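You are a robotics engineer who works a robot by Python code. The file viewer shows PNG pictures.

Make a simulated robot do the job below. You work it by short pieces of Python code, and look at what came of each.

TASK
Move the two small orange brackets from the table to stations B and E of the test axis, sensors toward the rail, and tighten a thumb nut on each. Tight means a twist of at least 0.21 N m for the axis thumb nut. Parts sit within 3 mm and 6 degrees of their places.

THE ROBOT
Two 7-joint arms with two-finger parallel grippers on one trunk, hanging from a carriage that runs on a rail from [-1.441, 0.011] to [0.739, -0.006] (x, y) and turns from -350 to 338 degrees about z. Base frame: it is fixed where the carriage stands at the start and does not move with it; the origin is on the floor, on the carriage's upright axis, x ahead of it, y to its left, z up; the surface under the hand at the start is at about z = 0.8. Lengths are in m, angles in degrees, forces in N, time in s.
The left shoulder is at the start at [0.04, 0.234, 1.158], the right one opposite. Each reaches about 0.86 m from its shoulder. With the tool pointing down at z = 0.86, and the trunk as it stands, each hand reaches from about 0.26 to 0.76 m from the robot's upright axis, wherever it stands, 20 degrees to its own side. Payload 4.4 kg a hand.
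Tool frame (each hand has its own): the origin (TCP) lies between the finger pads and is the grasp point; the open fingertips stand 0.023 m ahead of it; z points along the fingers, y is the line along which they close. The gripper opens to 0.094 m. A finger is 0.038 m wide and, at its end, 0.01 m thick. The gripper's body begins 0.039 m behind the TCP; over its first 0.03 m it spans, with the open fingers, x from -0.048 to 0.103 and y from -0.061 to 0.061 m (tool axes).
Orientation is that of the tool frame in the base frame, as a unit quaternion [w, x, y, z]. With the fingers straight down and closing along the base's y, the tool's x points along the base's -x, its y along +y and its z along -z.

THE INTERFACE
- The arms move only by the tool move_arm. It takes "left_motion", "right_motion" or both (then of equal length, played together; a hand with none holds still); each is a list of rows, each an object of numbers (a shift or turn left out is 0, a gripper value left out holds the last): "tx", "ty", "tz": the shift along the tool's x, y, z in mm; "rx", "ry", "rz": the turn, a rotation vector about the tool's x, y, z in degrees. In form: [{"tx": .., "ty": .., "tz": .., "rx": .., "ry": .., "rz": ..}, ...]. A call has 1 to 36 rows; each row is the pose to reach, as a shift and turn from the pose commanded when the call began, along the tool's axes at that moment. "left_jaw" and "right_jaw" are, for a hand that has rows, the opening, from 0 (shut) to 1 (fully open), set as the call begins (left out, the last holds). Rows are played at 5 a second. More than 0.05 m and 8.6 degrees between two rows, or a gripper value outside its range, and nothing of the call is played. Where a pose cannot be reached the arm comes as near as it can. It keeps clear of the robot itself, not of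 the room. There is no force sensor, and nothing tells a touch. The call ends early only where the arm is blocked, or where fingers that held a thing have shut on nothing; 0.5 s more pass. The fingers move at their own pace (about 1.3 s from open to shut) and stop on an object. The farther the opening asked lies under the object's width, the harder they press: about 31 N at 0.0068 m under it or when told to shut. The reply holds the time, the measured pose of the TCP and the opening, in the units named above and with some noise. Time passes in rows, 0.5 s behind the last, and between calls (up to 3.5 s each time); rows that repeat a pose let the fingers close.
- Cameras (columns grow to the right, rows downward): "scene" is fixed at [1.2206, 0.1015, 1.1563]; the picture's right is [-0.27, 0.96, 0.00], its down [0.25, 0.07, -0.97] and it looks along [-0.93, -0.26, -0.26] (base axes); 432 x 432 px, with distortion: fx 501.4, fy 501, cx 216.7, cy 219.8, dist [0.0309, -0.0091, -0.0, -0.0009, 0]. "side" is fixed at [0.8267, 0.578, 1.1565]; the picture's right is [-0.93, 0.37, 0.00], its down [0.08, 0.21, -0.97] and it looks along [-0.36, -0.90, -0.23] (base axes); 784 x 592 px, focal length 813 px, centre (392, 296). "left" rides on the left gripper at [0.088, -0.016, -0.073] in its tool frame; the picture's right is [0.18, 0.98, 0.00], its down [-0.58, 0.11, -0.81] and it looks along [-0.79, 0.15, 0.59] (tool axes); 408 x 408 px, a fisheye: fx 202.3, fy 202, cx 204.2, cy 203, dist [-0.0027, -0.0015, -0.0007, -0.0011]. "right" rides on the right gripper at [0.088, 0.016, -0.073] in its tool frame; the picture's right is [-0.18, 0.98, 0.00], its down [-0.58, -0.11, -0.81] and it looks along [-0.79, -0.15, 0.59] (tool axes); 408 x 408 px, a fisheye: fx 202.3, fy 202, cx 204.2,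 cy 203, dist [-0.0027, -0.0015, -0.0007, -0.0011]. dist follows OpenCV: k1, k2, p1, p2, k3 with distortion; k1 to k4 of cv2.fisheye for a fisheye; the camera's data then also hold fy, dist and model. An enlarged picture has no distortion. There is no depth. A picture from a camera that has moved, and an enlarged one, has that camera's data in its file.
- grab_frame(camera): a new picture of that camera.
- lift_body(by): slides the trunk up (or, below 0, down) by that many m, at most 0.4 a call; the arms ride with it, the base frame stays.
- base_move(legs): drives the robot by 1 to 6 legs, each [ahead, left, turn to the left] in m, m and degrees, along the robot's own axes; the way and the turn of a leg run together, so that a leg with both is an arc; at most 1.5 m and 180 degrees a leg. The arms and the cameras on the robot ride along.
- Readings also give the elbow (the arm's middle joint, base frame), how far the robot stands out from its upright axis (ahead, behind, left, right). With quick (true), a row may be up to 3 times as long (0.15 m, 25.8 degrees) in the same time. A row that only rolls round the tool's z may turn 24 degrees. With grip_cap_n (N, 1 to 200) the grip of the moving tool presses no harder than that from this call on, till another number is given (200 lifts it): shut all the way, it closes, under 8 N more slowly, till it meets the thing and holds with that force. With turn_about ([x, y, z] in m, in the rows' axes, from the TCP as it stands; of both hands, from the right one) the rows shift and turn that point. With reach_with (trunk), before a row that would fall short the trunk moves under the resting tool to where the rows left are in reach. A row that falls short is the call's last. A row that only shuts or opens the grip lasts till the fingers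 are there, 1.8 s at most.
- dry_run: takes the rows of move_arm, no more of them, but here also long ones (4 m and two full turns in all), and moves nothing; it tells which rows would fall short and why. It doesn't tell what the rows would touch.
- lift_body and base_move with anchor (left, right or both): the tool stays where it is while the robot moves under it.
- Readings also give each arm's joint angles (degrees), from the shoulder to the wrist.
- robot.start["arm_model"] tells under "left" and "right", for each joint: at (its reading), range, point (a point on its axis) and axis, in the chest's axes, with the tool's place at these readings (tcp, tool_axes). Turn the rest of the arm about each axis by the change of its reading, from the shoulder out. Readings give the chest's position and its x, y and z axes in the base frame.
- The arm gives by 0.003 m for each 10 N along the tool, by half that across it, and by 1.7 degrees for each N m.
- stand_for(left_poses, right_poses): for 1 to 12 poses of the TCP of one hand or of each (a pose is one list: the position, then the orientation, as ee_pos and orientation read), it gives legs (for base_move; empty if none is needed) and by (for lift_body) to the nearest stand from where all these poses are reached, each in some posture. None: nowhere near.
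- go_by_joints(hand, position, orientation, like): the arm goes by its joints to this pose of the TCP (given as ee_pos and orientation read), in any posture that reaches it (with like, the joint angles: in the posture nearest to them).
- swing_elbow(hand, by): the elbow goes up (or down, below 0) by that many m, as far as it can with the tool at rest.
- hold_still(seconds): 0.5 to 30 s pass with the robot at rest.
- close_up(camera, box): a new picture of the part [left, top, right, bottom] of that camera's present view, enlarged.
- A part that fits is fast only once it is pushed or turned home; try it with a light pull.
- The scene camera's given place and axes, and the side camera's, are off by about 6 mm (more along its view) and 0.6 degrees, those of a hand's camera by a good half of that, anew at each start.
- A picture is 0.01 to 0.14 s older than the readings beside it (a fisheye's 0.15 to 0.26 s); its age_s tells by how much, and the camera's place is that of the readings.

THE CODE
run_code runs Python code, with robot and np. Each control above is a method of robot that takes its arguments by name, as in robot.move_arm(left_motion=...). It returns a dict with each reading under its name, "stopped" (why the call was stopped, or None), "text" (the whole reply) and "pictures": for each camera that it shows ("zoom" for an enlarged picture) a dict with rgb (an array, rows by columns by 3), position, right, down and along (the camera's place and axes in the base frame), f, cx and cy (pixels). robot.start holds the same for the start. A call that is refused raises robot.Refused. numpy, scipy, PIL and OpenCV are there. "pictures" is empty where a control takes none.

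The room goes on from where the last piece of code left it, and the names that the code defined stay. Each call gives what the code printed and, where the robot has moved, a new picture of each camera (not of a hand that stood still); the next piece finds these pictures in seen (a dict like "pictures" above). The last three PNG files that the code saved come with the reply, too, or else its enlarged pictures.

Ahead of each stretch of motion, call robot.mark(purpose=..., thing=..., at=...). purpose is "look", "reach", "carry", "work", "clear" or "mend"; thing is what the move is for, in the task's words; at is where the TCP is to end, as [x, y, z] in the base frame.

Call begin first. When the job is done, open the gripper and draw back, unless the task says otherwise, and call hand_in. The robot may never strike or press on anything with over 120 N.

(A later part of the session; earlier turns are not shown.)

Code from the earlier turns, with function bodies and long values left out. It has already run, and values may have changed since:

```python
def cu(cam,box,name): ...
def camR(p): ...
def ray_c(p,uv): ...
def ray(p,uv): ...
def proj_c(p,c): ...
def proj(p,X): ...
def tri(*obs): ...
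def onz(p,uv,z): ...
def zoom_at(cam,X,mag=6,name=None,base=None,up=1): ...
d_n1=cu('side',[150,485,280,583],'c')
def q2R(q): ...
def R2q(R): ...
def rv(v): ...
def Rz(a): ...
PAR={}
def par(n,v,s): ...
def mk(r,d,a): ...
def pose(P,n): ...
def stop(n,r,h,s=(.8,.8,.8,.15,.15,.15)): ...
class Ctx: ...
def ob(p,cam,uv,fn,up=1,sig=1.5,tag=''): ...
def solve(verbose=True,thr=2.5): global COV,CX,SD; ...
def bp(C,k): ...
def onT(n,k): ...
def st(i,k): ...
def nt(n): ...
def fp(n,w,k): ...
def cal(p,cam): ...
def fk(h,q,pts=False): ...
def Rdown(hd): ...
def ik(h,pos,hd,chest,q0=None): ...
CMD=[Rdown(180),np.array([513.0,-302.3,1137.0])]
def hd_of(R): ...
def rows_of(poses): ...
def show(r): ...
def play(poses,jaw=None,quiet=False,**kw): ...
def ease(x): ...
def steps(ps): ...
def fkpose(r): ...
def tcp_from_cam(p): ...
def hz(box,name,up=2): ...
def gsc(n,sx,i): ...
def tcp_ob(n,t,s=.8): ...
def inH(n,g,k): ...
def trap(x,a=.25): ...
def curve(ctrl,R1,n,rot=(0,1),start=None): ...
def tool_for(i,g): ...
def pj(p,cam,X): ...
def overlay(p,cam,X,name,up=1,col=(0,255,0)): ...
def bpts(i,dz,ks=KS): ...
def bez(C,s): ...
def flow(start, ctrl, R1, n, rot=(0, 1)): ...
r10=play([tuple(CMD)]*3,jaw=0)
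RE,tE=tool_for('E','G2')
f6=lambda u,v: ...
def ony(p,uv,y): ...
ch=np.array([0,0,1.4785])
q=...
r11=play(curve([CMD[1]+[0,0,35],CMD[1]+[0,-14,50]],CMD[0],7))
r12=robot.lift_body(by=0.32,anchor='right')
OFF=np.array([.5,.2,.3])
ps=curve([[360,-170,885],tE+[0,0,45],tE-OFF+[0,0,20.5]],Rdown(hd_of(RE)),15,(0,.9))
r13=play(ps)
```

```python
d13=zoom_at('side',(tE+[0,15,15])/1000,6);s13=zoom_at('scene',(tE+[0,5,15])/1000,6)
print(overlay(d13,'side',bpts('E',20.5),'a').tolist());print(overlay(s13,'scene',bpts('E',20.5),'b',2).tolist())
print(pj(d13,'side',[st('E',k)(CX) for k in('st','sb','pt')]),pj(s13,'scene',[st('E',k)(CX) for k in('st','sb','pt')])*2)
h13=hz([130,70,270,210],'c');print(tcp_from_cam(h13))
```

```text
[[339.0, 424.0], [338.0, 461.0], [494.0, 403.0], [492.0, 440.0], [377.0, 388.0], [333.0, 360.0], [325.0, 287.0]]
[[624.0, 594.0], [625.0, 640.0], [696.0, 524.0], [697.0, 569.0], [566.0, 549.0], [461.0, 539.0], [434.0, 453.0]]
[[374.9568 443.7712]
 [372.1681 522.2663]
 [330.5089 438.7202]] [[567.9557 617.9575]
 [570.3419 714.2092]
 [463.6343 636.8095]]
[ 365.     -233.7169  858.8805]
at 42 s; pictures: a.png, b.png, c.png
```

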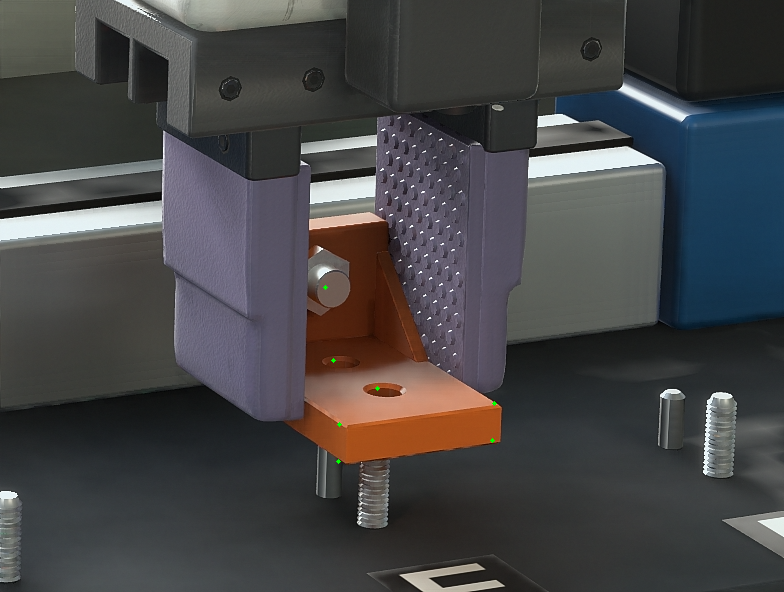

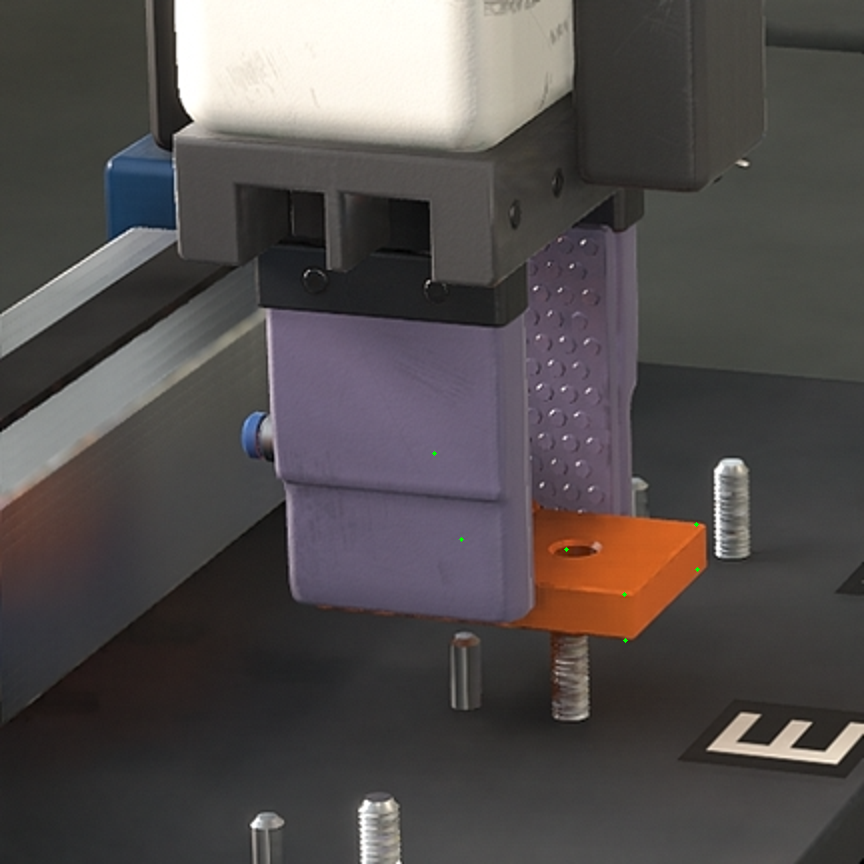

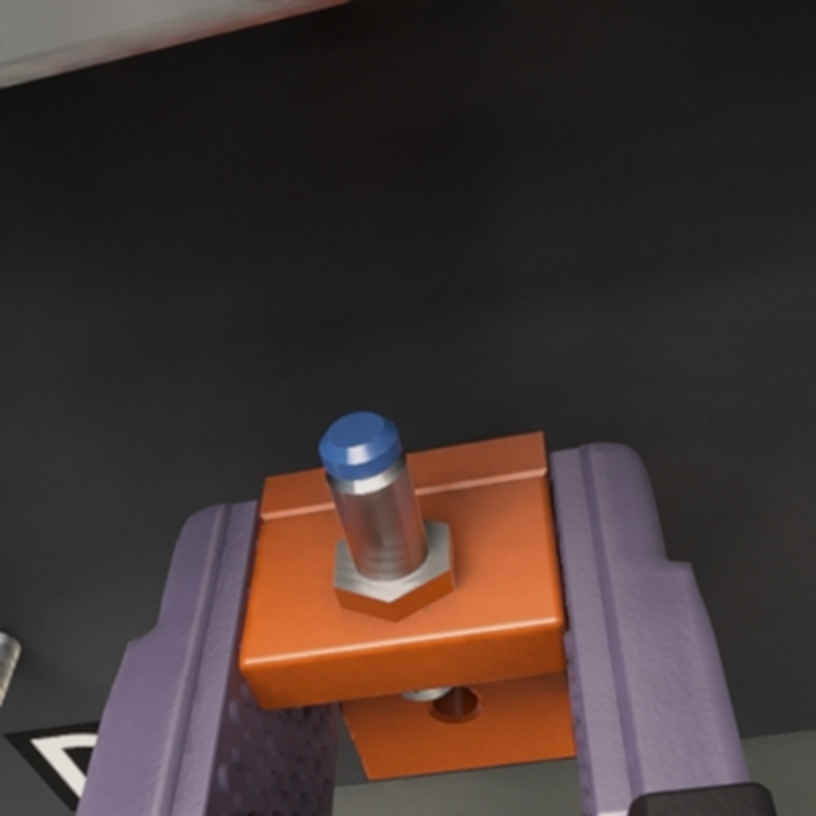

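```python
def delta(pd,dd,ps_,ds,X):
    J=np.array([np.concatenate([pj(pd,'side',X+e)[0]-pj(pd,'side',X)[0],2*(pj(ps_,'scene',X+e)[0]-pj(ps_,'scene',X)[0])]) for e in np.eye(3)]).T
    return np.linalg.lstsq(J,np.array([*dd,*ds],float),rcond=None)[0]
e=delta(d13,(6.7,1.5),s13,(9,-1),bpts('E',20.5)[4]);print(e)
c=CMD[1].copy();k=-.85*np.array([e[0],e[1],0]);tot=20.5+e[2]+.4
ps=[(CMD[0],c+k*a+[0,0,-z]) for a,z in [(.5,.7),(1,2.2),(1,3.8),(1,5.5),(1,7.3),(1,9.2),(1,11.2),(1,13.8),(1,16.8),(1,tot-1.5),(1,tot)]]
r14=play(ps)
```

```text
[-0.8122  1.2313 -0.0019]
t 43.9 stop None | cmd [ 366.8 -237.2  838.3] 269.5 | err [ 0.8 -0.9  1.4] [ 0.41  0.08 -0.16] | w 0.0336 | q [54.1, 32.4, -124.0, 80.0, 54.1, -37.6, -13.7] chest [0.0006, 0.0003, 1.4775]
at 44 s; pictures: scene, right, side
```

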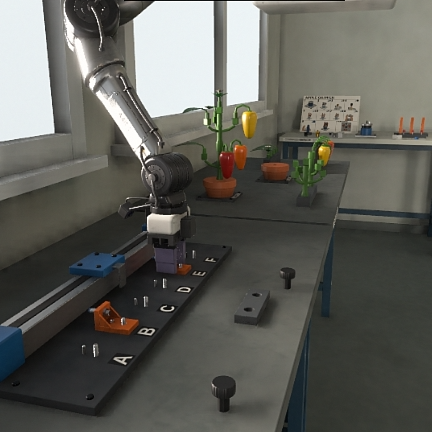

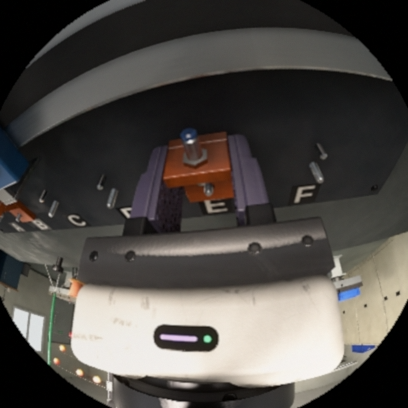

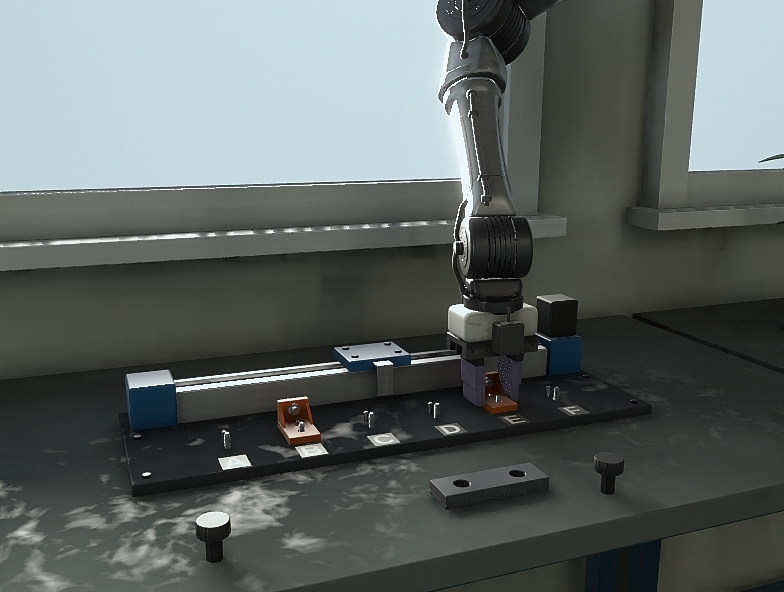

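```python
d14=zoom_at('side',(tE+[0,15,5])/1000,6);s14=zoom_at('scene',(tE+[0,5,5])/1000,6)
print(overlay(d14,'side',bpts('E',0),'a').tolist());print(overlay(s14,'scene',bpts('E',0),'b',2).tolist())
```

```text
[[336.0, 476.0], [335.0, 513.0], [490.0, 454.0], [488.0, 491.0], [373.0, 438.0], [330.0, 409.0], [322.0, 336.0]]
[[627.0, 656.0], [628.0, 701.0], [698.0, 583.0], [699.0, 627.0], [569.0, 609.0], [464.0, 598.0], [438.0, 514.0]]
at 44 s; pictures: a.png, b.png
```

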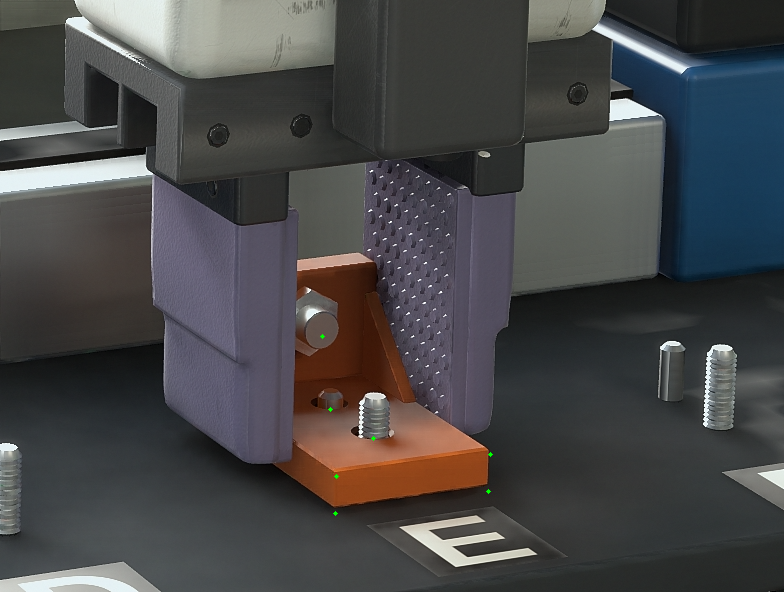

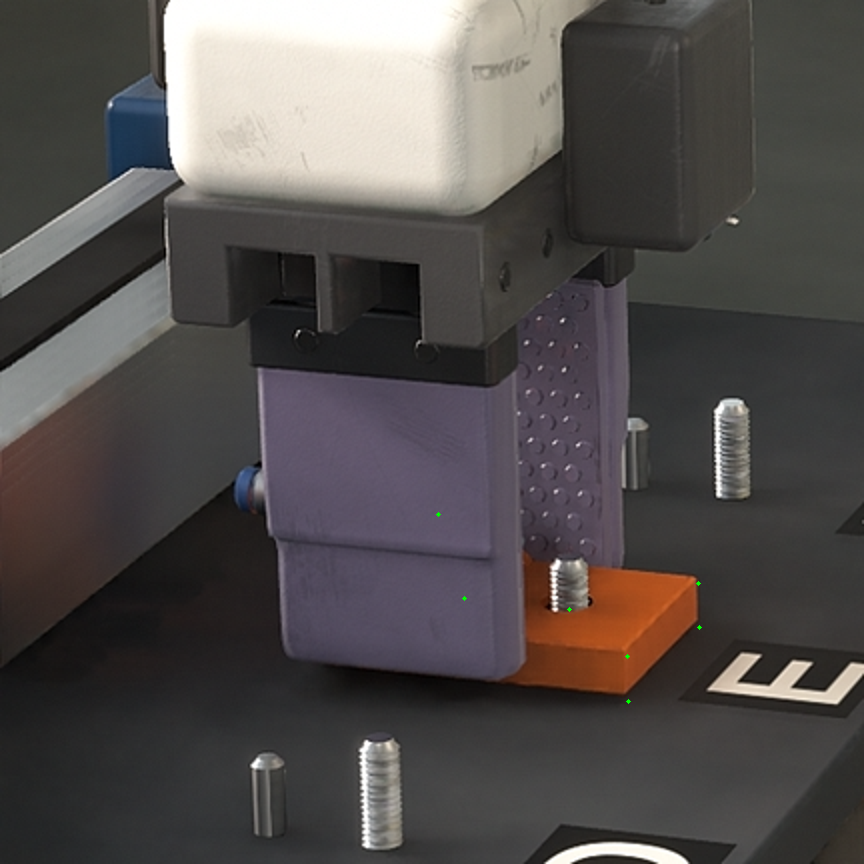

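```python
play(curve([CMD[1]+[0,.2,-1.9]],CMD[0],2))
robot.mark(purpose='clear',thing='second small orange bracket',at=list((CMD[1]+[0,0,45])/1000))
play([tuple(CMD)],jaw=.48)
OFF=np.array([.2,.3,.6])
gn=np.array([*PAR['n2'],PAR['zt'][0]+PAR['nh'][0]+15])
c=CMD[1].copy();up=[(CMD[0],c+[0,0,z]) for z in (4,15,29,42)]
ps=up+flow(up[-1],[c+[0,0,95],gn+[0,0,110],gn-OFF],Rdown(342),16,(0,.8))
print(gn,steps(ps),[p[1].round(0).tolist() for p in ps]);d=robot.dry_run(right_motion=rows_of(ps));print(d['text'])
```

```text
t 44.6 stop None | cmd [ 366.8 -237.   836.4] 269.5 | err [-0.3 -0.6  2.9] [ 0.08  0.08 -0.16] | w 0.0336 | q [53.9, 32.1, -124.0, 79.6, 54.1, -37.8, -13.6] chest [0.0005, -0.0001, 1.4777]
t 45.4 stop None | cmd [ 366.8 -237.   836.4] 269.5 | err [-0.8 -0.5  0. ] [ 0.08  0.08 -0.16] | w 0.0445 | q [53.7, 31.9, -124.0, 79.3, 54.1, -37.6, -13.6] chest [0.0006, -0.0, 1.4775]
[362.1863 -11.9445 849.0991] (np.float64(27.701538341701742), np.float64(6.66213512685855)) [[367.0, -237.0, 840.0], [367.0, -237.0, 851.0], [367.0, -237.0, 865.0], [367.0, -237.0, 878.0], [367.0, -234.0, 889.0], [367.0, -225.0, 899.0], [366.0, -210.0, 908.0], [366.0, -189.0, 916.0], [365.0, -164.0, 922.0], [365.0, -137.0, 925.0], [364.0, -109.0, 924.0], [364.0, -83.0, 921.0], [363.0, -60.0, 914.0], [363.0, -42.0, 904.0], [362.0, -28.0, 892.0], [362.0, -20.0, 880.0], [362.0, -15.0, 868.0], [362.0, -13.0, 858.0], [362.0, -12.0, 851.0], [362.0, -12.0, 848.0]]
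every row is in reach
at 45 s; pictures: scene, right, side
```

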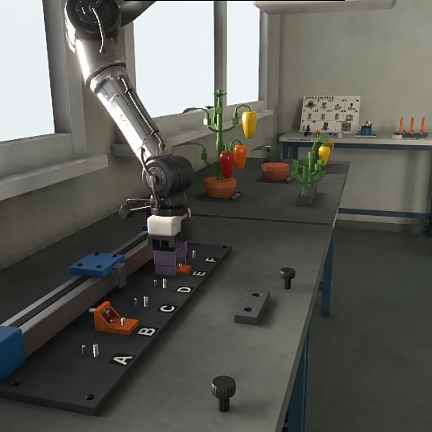

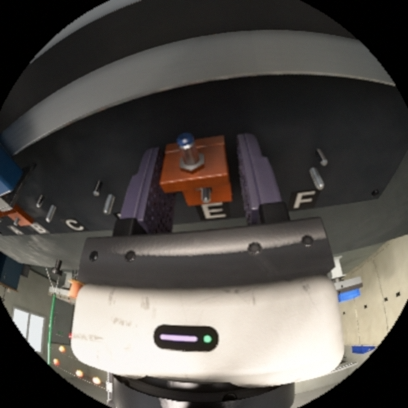

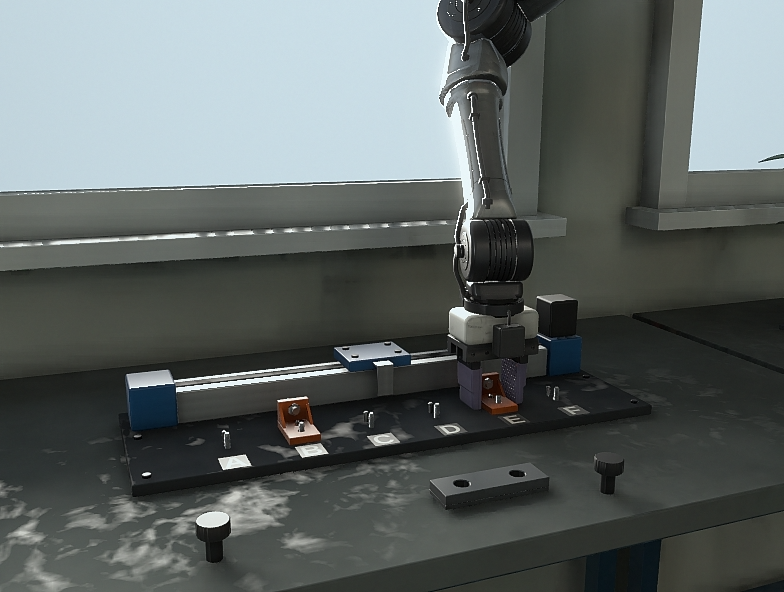

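```python
robot.mark(purpose='reach',thing='thumb nut',at=list(gn/1000))
r15=play(ps)
```

```text
t 49.7 stop None | cmd [362.  -12.2 848.5] 342.0 | err [-0.3 -0.3 -0.1] [ 0.08 -0.24  0.05] | w 0.0445 | q [53.6, 5.2, -124.6, 70.3, 58.2, -47.9, -72.5] chest [-0.0006, -0.0003, 1.4776]
at 50 s; pictures: scene, right, side
```

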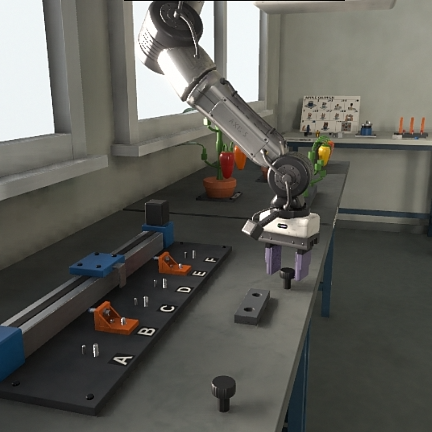

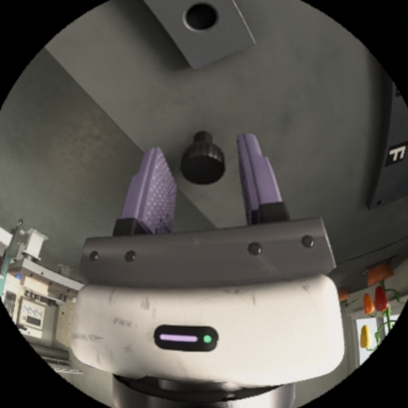

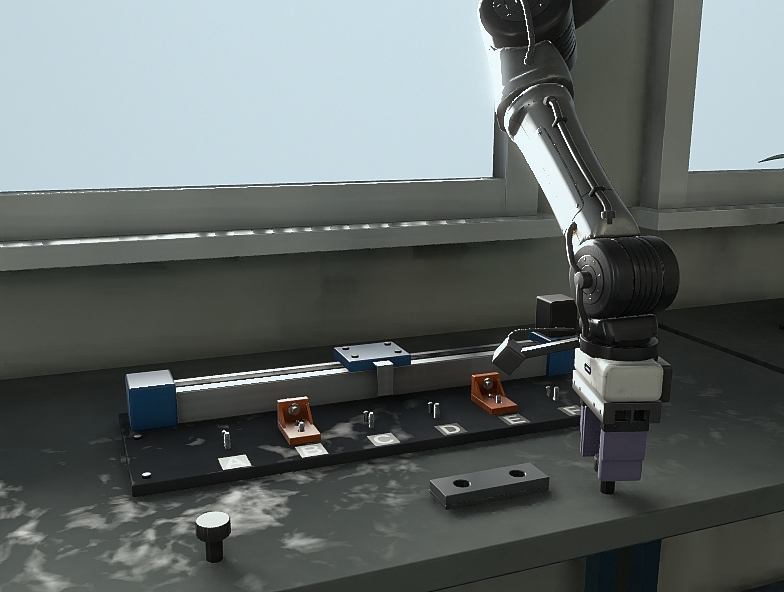

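```python
d15=zoom_at('side',(gn+[0,0,8])/1000,5.5,'a');s15=zoom_at('scene',(gn+[0,0,5])/1000,6,'b',up=2)
h15=hz([130,100,270,240],'c');print(tcp_from_cam(h15))
```

```text
[360.902  -12.2172 847.9568]
at 50 s; pictures: a.png, b.png, c.png
```

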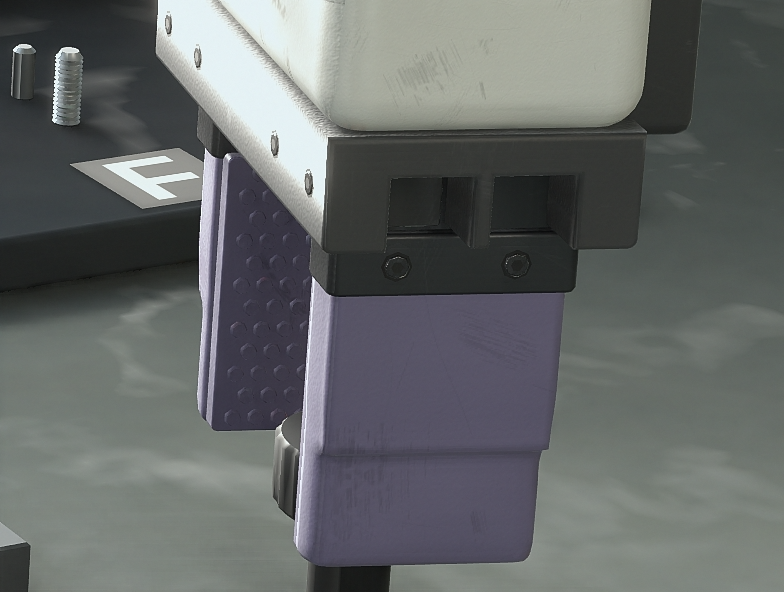

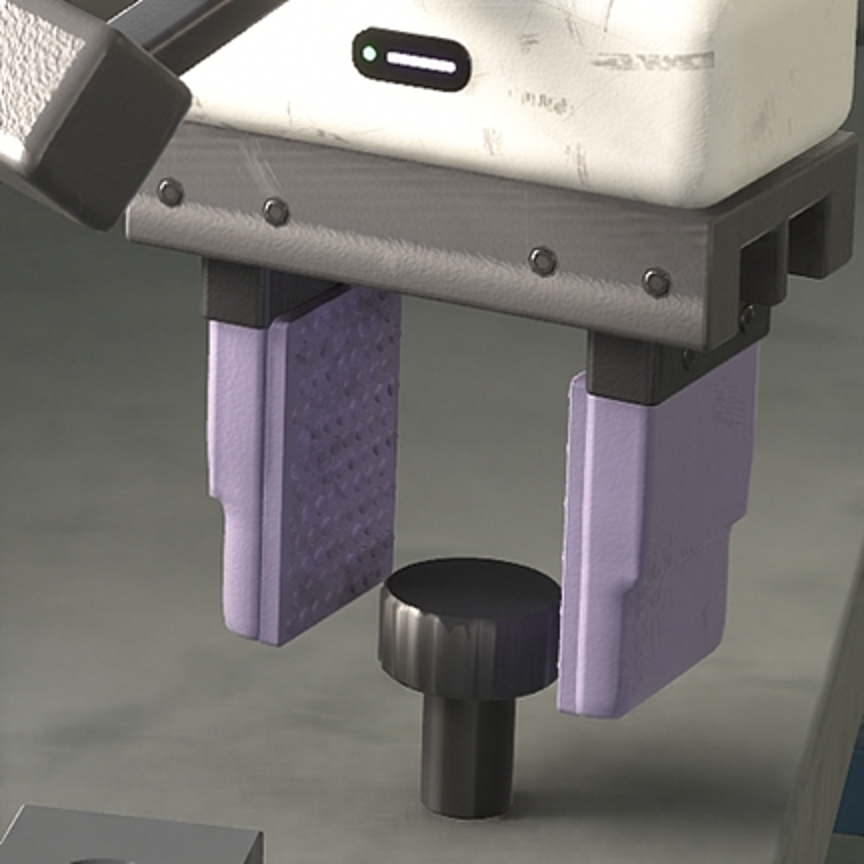

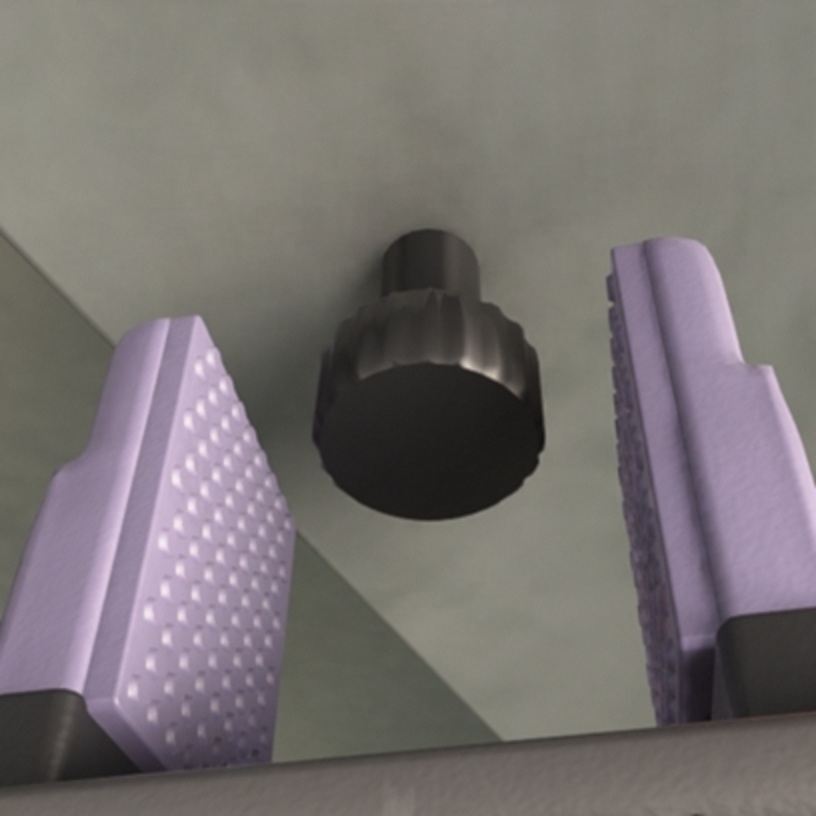

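```python
stop('R15',r15,'right');tcp_ob('R15',tcp_from_cam(h15));HC=('R15','right')
for i,uv in [(3,(169,191)),(2,(275,211)),(1,(542,261)),(0,(655,283))]: ob(s15,'scene',uv,gsc('R15',1,i),2,.8,'gs15')
for i,uv in [(3,(168,23)),(2,(197,56)),(1,(274,143)),(0,(308,182))]: ob(d15,'side',uv,gsc('R15',1,i),1,1.2,'gs15')
for k,uv in {'+-s':(397,267),'--s':(516,265)}.items(): ob(d15,'side',uv,fp('R15',44.5,k),1,1.5,'R15'+k)
solve();R,t=CX.pose('R15');print(t-CMD[1],'nut top in tool',R.T@(nt('n2')(CX)-t))
def circ(c,r,n=24,R=np.eye(3)):
    a=np.linspace(0,2*np.pi,n,endpoint=False);return np.array(c)+r*np.stack([np.cos(a),np.sin(a),0*a],1)@R.T
def nutpts(top): 
    top=np.array(top,float);return np.vstack([circ(top,13.2),circ(top-[0,0,PAR['nh'][0]],7,12),[top]])
overlay(h15,HC,nutpts(nt('n2')(CX)),'a',2);overlay(s15,'scene',nutpts(nt('n2')(CX)),'b',2);_=overlay(d_n1,'side',nutpts(nt('n1')(CX)),'c',1)
```

```text
rms 0.5165592918763791
[-0.5026  0.0189 -0.135 ] nut top in tool [ 0.4713 -0.4009 14.2795]
at 50 s; pictures: a.png, b.png, c.png
```

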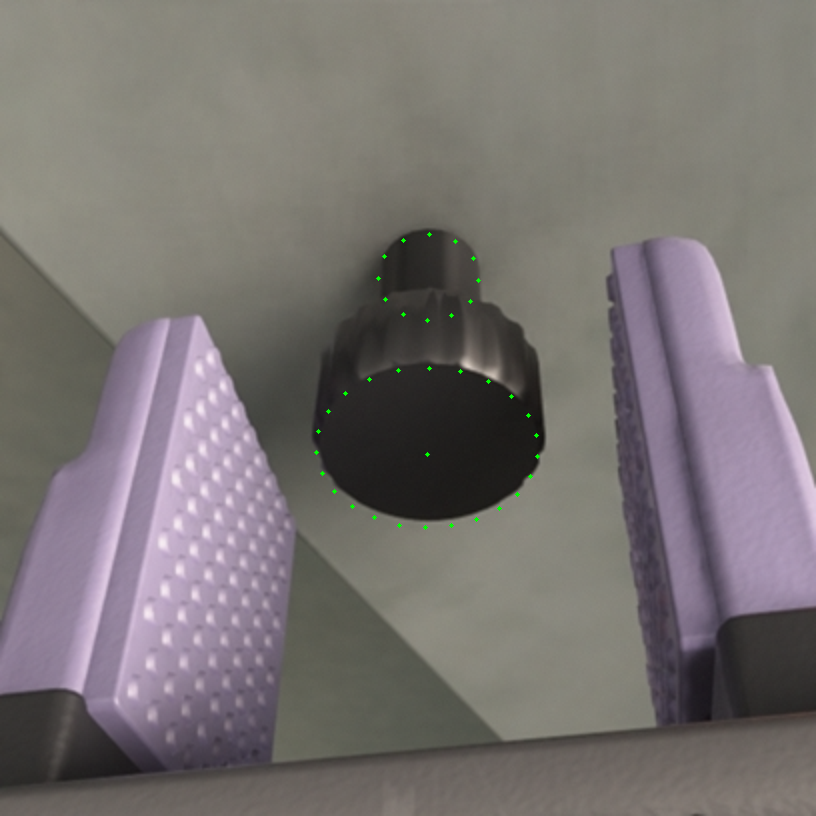

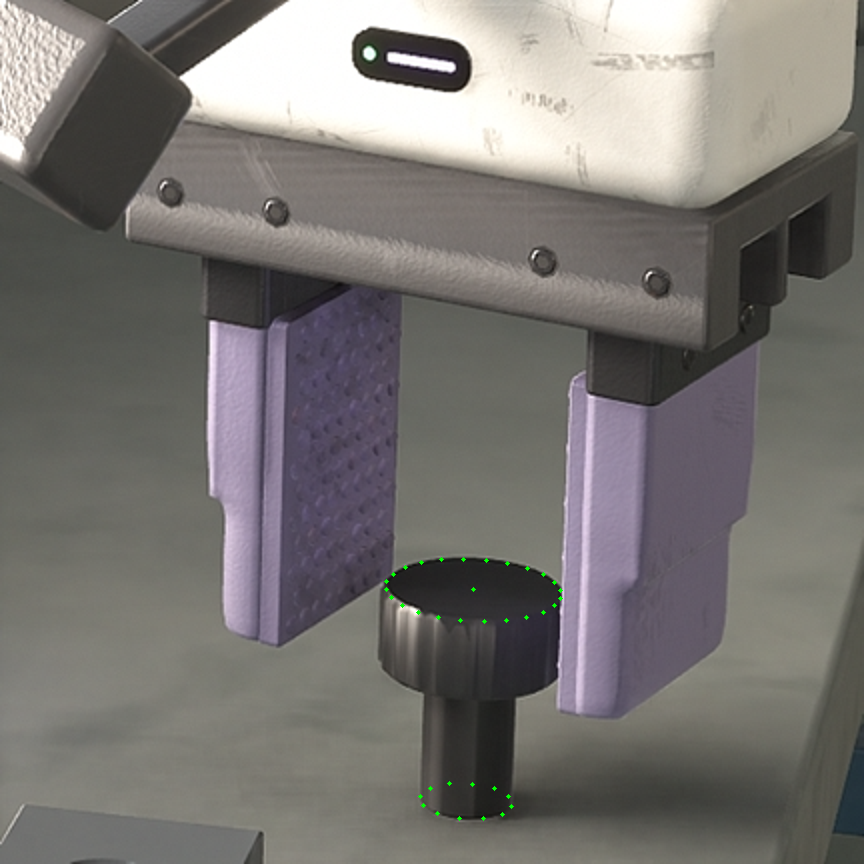

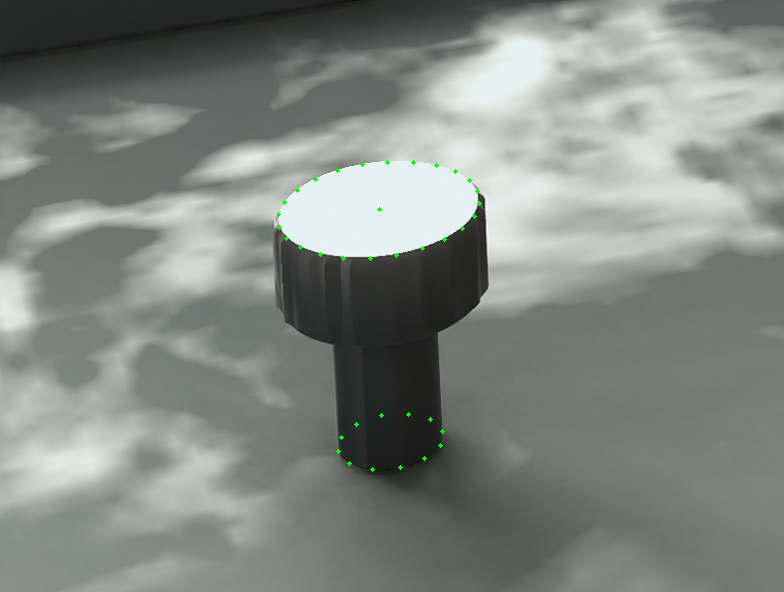

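```python
d15b=zoom_at('side',(gn+[0,0,-25])/1000,6)
_=overlay(d15b,'side',nutpts(nt('n2')(CX)),'a',1)
X=np.array([gsc('R15',1,i)(CX) for i in range(4)]+[fp('R15',44.5,k)(CX) for k in('+-s','--s','++z','+-z','++t','-+z')])
print(overlay(d15,'side',X,'b',1).tolist());print(overlay(h15,HC,X,'c',2).tolist())
```

```text
[[308.0, 182.0], [274.0, 143.0], [197.0, 56.0], [168.0, 23.0], [396.0, 266.0], [516.0, 264.0], [212.0, 430.0], [293.0, 544.0], [230.0, 157.0], [416.0, 426.0]]
[[-203.0, 917.0], [35.0, 899.0], [703.0, 849.0], [1018.0, 826.0], [-3.0, 809.0], [96.0, 890.0], [611.0, 247.0], [200.0, 313.0], [680.0, 647.0], [624.0, 485.0]]
at 50 s; pictures: a.png, b.png, c.png
```

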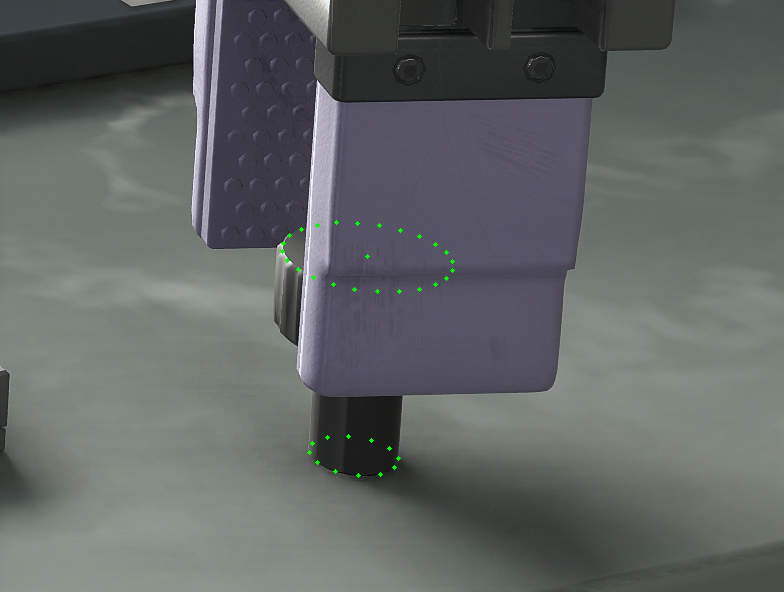

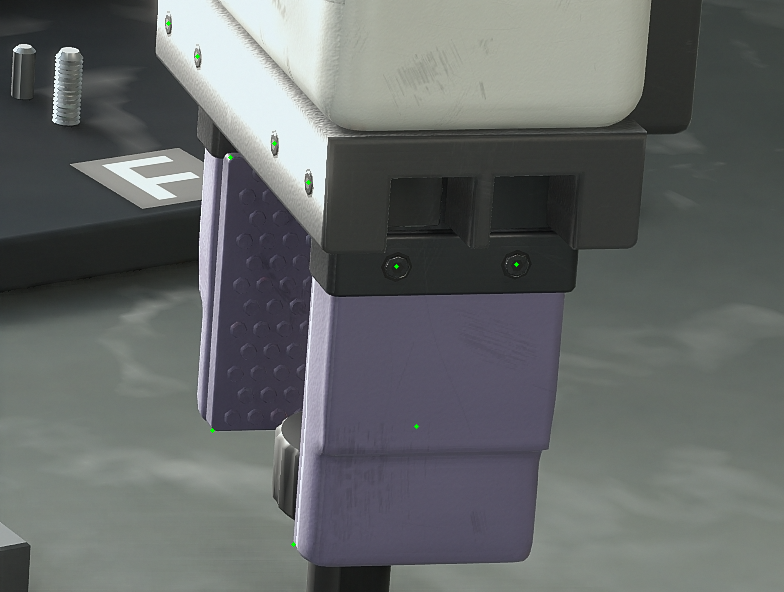

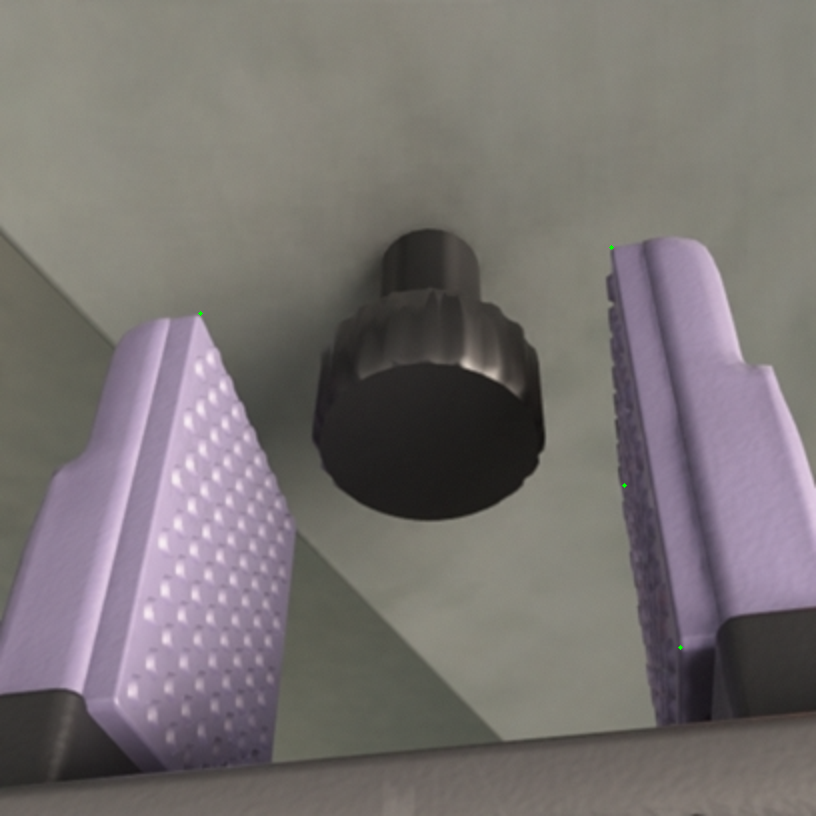

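```python
ob(h15,HC,(429.5,447.5),nt('n2'),2,.8,'h15n');solve();R,t=CX.pose('R15');NH=R.T@(nt('n2')(CX)-t);print(NH)
r16=play([tuple(CMD)]*3,jaw=0,grip_cap_n=20)
h16=hz([130,100,270,240],'c')
topE=st('E','st')(CX);NL=PAR['nh'][0]
tEn=topE+[0,0,NL+NH[2]]
Rt=Rdown(50)
ps=curve([CMD[1]+[0,0,85],tEn+[0,0,55],tEn-Rt@[NH[0],0,0]+[0,0,5]],Rt,20,(.15,.9));print(tEn,steps(ps))
d=robot.dry_run(right_motion=rows_of(ps));print(d['text'])
if 'every row' in d['text'] and .024<r16['right_gripper_width']<.03:
    robot.mark(purpose='carry',thing='thumb nut',at=list(tEn/1000))
    r17=play(ps);print(r17['text'])
```

```text
rms 0.5272197564452482
[ 0.8101 -0.0935 14.5118]
t 51.5 stop None | cmd [362.  -12.2 848.5] 342.0 | err [-0.4 -0.4 -0.1] [ 0.08 -0.24  0.05] | w 0.0267 | q [53.6, 5.2, -124.6, 70.3, 58.1, -47.9, -72.4] chest [-0.0006, -0.0003, 1.4776]
[ 366.8995 -217.3145  877.4113] (np.float64(23.052346344805727), np.float64(5.333333333333346))
every row is in reach
t 55.8 stop None | cmd [ 366.4 -217.9  882.4] 50.0 | err [-1.8  0.4 -0.5] [0.1  0.05 0.05] | w 0.0267 | q [61.5, 32.1, -129.3, 89.5, 52.8, -40.8, -145.8] chest [0.0, 0.0001, 1.4772]
time: 55.8
left_ee_pos: [0.5332, 0.0892, 1.4074]
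left_orientation: [0.0, 0.0, 1.0, -0.001]
left_gripper_width: 0.0938
left_joint angles: [80.6, 22.7, -61.6, 94.8, 82.7, -115.2, 68.3]
left_elbow: [0.3927, 0.3544, 1.4365]
right_ee_pos: [0.3646, -0.2175, 0.8819]
right_orientation: [-0.001, 0.906, 0.423, 0.0]
right_gripper_width: 0.0267
right_joint angles: [61.5, 32.1, -129.3, 89.5, 52.8, -40.8, -145.8]
right_elbow: [0.3191, -0.4128, 1.3004]
right joints allow a turn about the tool's z of: [360.0, -40.0]
trunk travel left (down, up): [-0.615, 0.155]
robot x, y, heading: [-0.0011, -0.0003, 0.3]
stands out: [0.582, 0.094, 0.432, 0.497]
chest position: [0.0, 0.0001, 1.4772]
chest axes: [[1.0, 0.0, 0.0], [0.0, 1.0, 0.0], [0.0, 0.0, 1.0]]
at 56 s; pictures: scene, right, side, c.png
```

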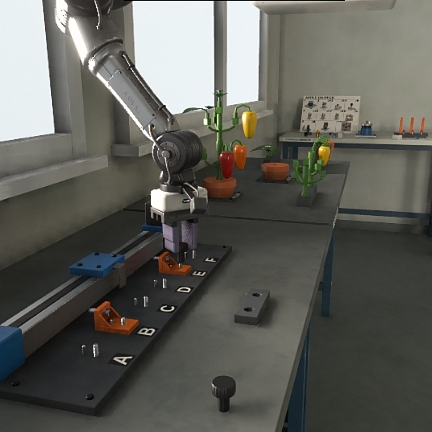

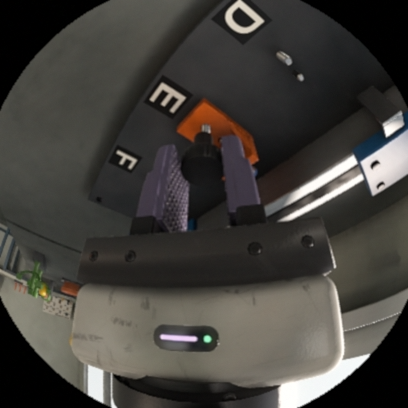

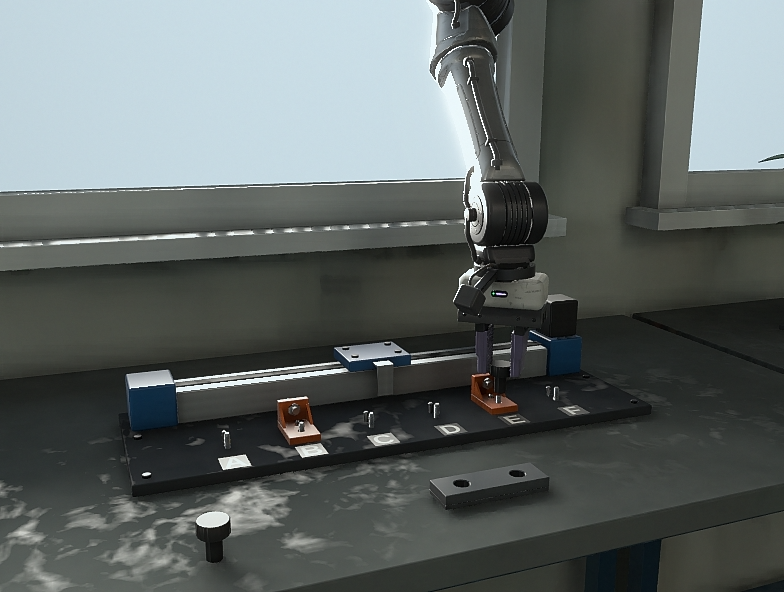

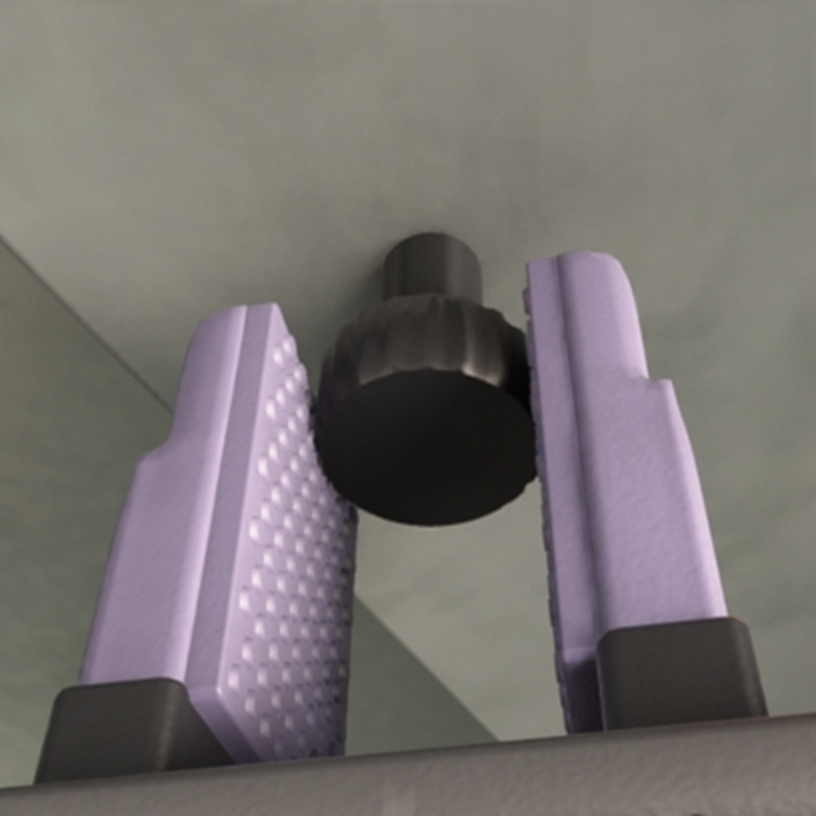

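```python
def nutview(top,up=2):
    d=zoom_at('side',(top+[0,0,-5])/1000,6);s=zoom_at('scene',(top+[0,0,-5])/1000,6)
    X=np.vstack([circ(top-[0,0,NL],7,12),[top-[0,0,NL],top]])
    print('side bottom/top',overlay(d,'side',X,'a')[-2:].tolist(),'scene',overlay(s,'scene',X,'b',2)[-2:].tolist());return d,s
d17,s17=nutview(topE+[0,0,NL+5]);h17=hz([130,100,270,240],'c');print(tcp_from_cam(h17))
```

```text
side bottom/top [[364.0, 456.0], [370.0, 289.0]] scene [[483.0, 636.0], [478.0, 432.0]]
[ 365.1711 -218.0336  880.2717]
at 56 s; pictures: a.png, b.png, c.png
```

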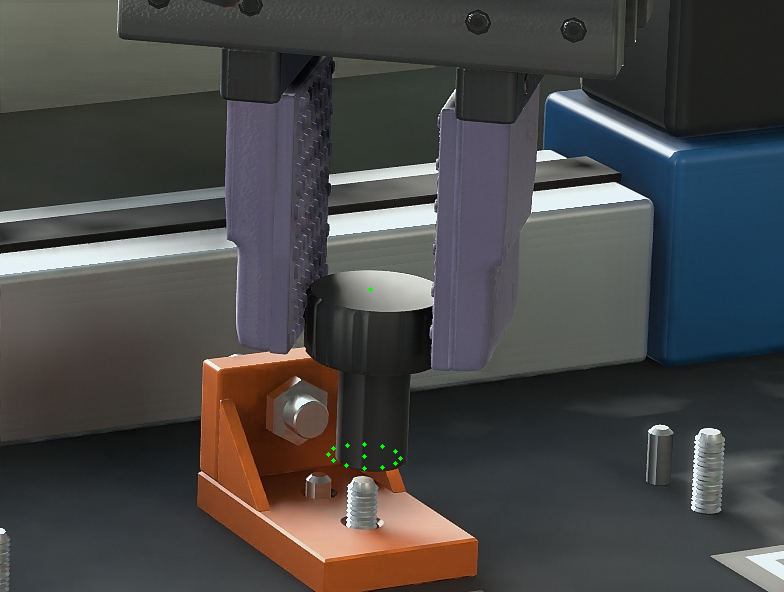

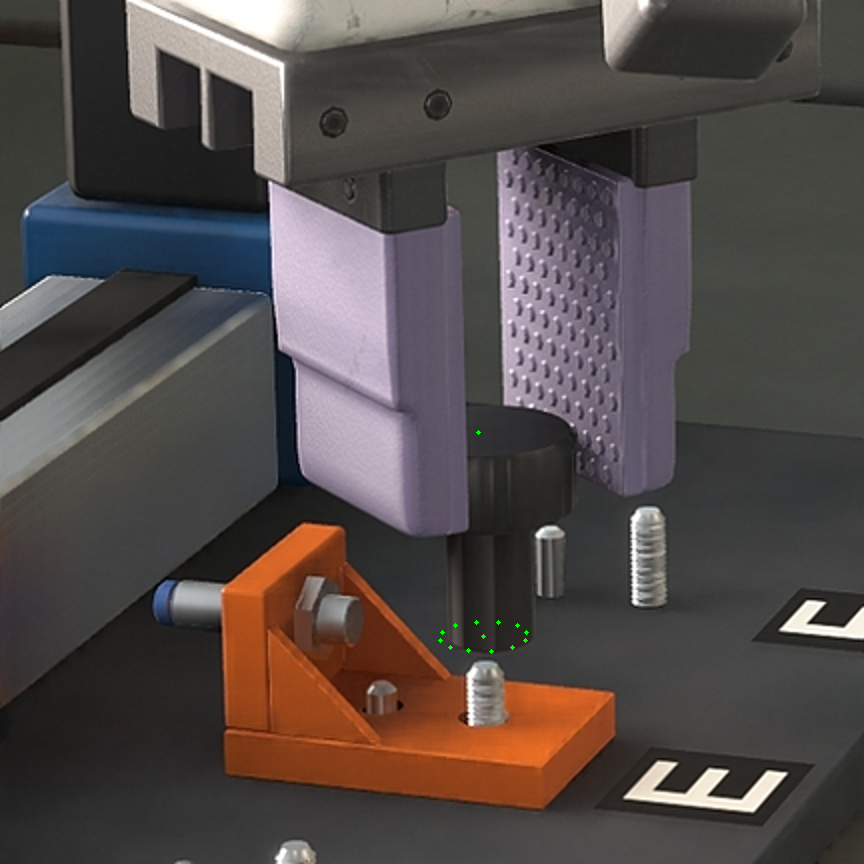

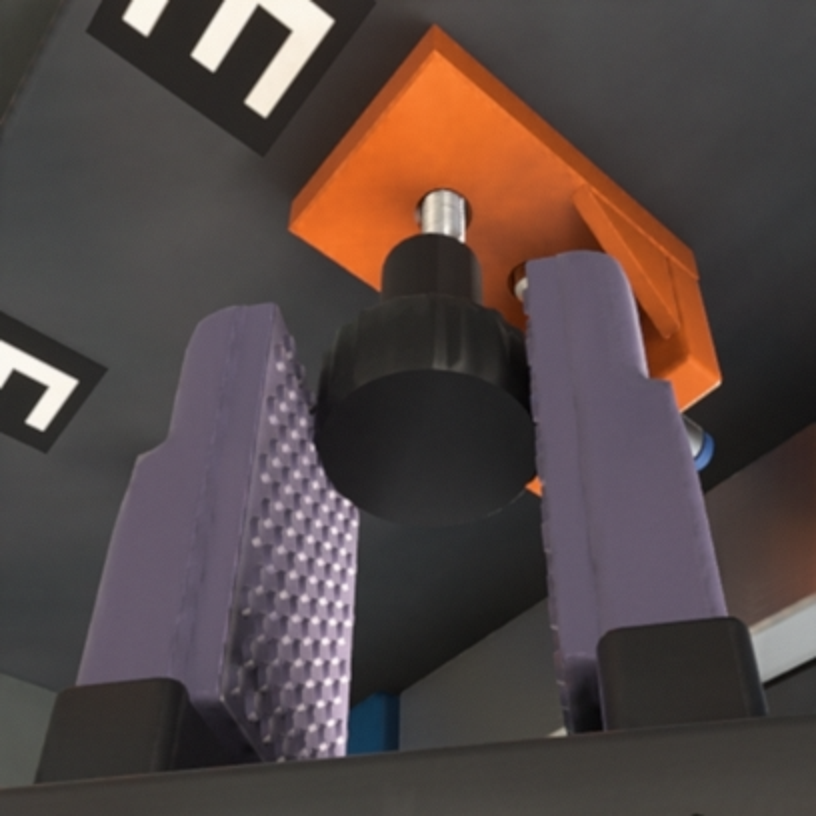

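```python
e=delta(d17,(8,2),s17,(8.5,-.5),topE+[0,0,5]);print(e)
c=CMD[1].copy();k=-.85*np.array([e[0],e[1],0])
ps=[(CMD[0],c+k*a+[0,0,-z]) for a,z in [(.5,.6),(1,2),(1,3.6),(1,5.2),(1,6.5),(1,7.2)]]
r18=play(ps)
```

```text
[-1.2543  0.9818 -0.2573]
t 57.3 stop None | cmd [ 367.4 -218.8  875.2] 50.0 | err [0.8 0.2 1.6] [0.06 0.15 0.05] | w 0.0267 | q [61.1, 31.7, -129.4, 88.0, 53.5, -39.9, -146.7] chest [-0.0001, 0.0, 1.4772]
at 57 s; pictures: scene, right, side
```

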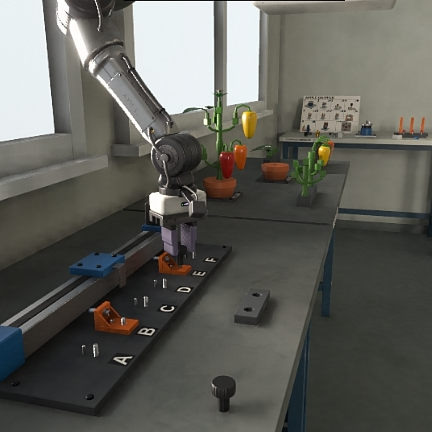

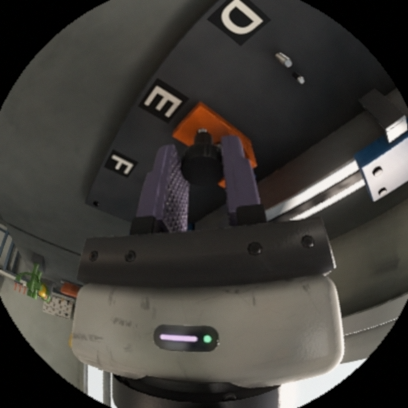

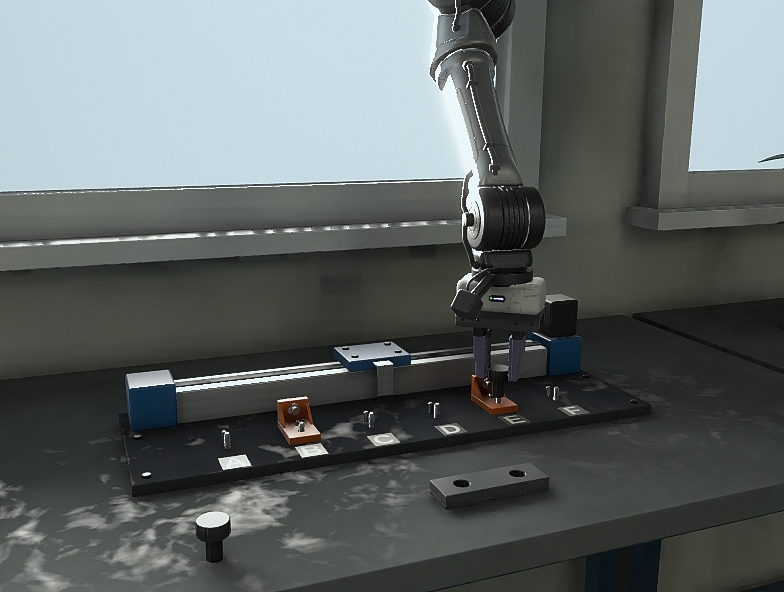

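```python
d18,s18=nutview(topE+[0,0,NL-2]);h18=hz([130,100,270,240],'c');print(tcp_from_cam(h18))
```

```text
side bottom/top [[363.0, 453.0], [369.0, 288.0]] scene [[484.0, 630.0], [479.0, 426.0]]
[ 367.185  -217.6521  875.6568]
at 57 s; pictures: a.png, b.png, c.png
```

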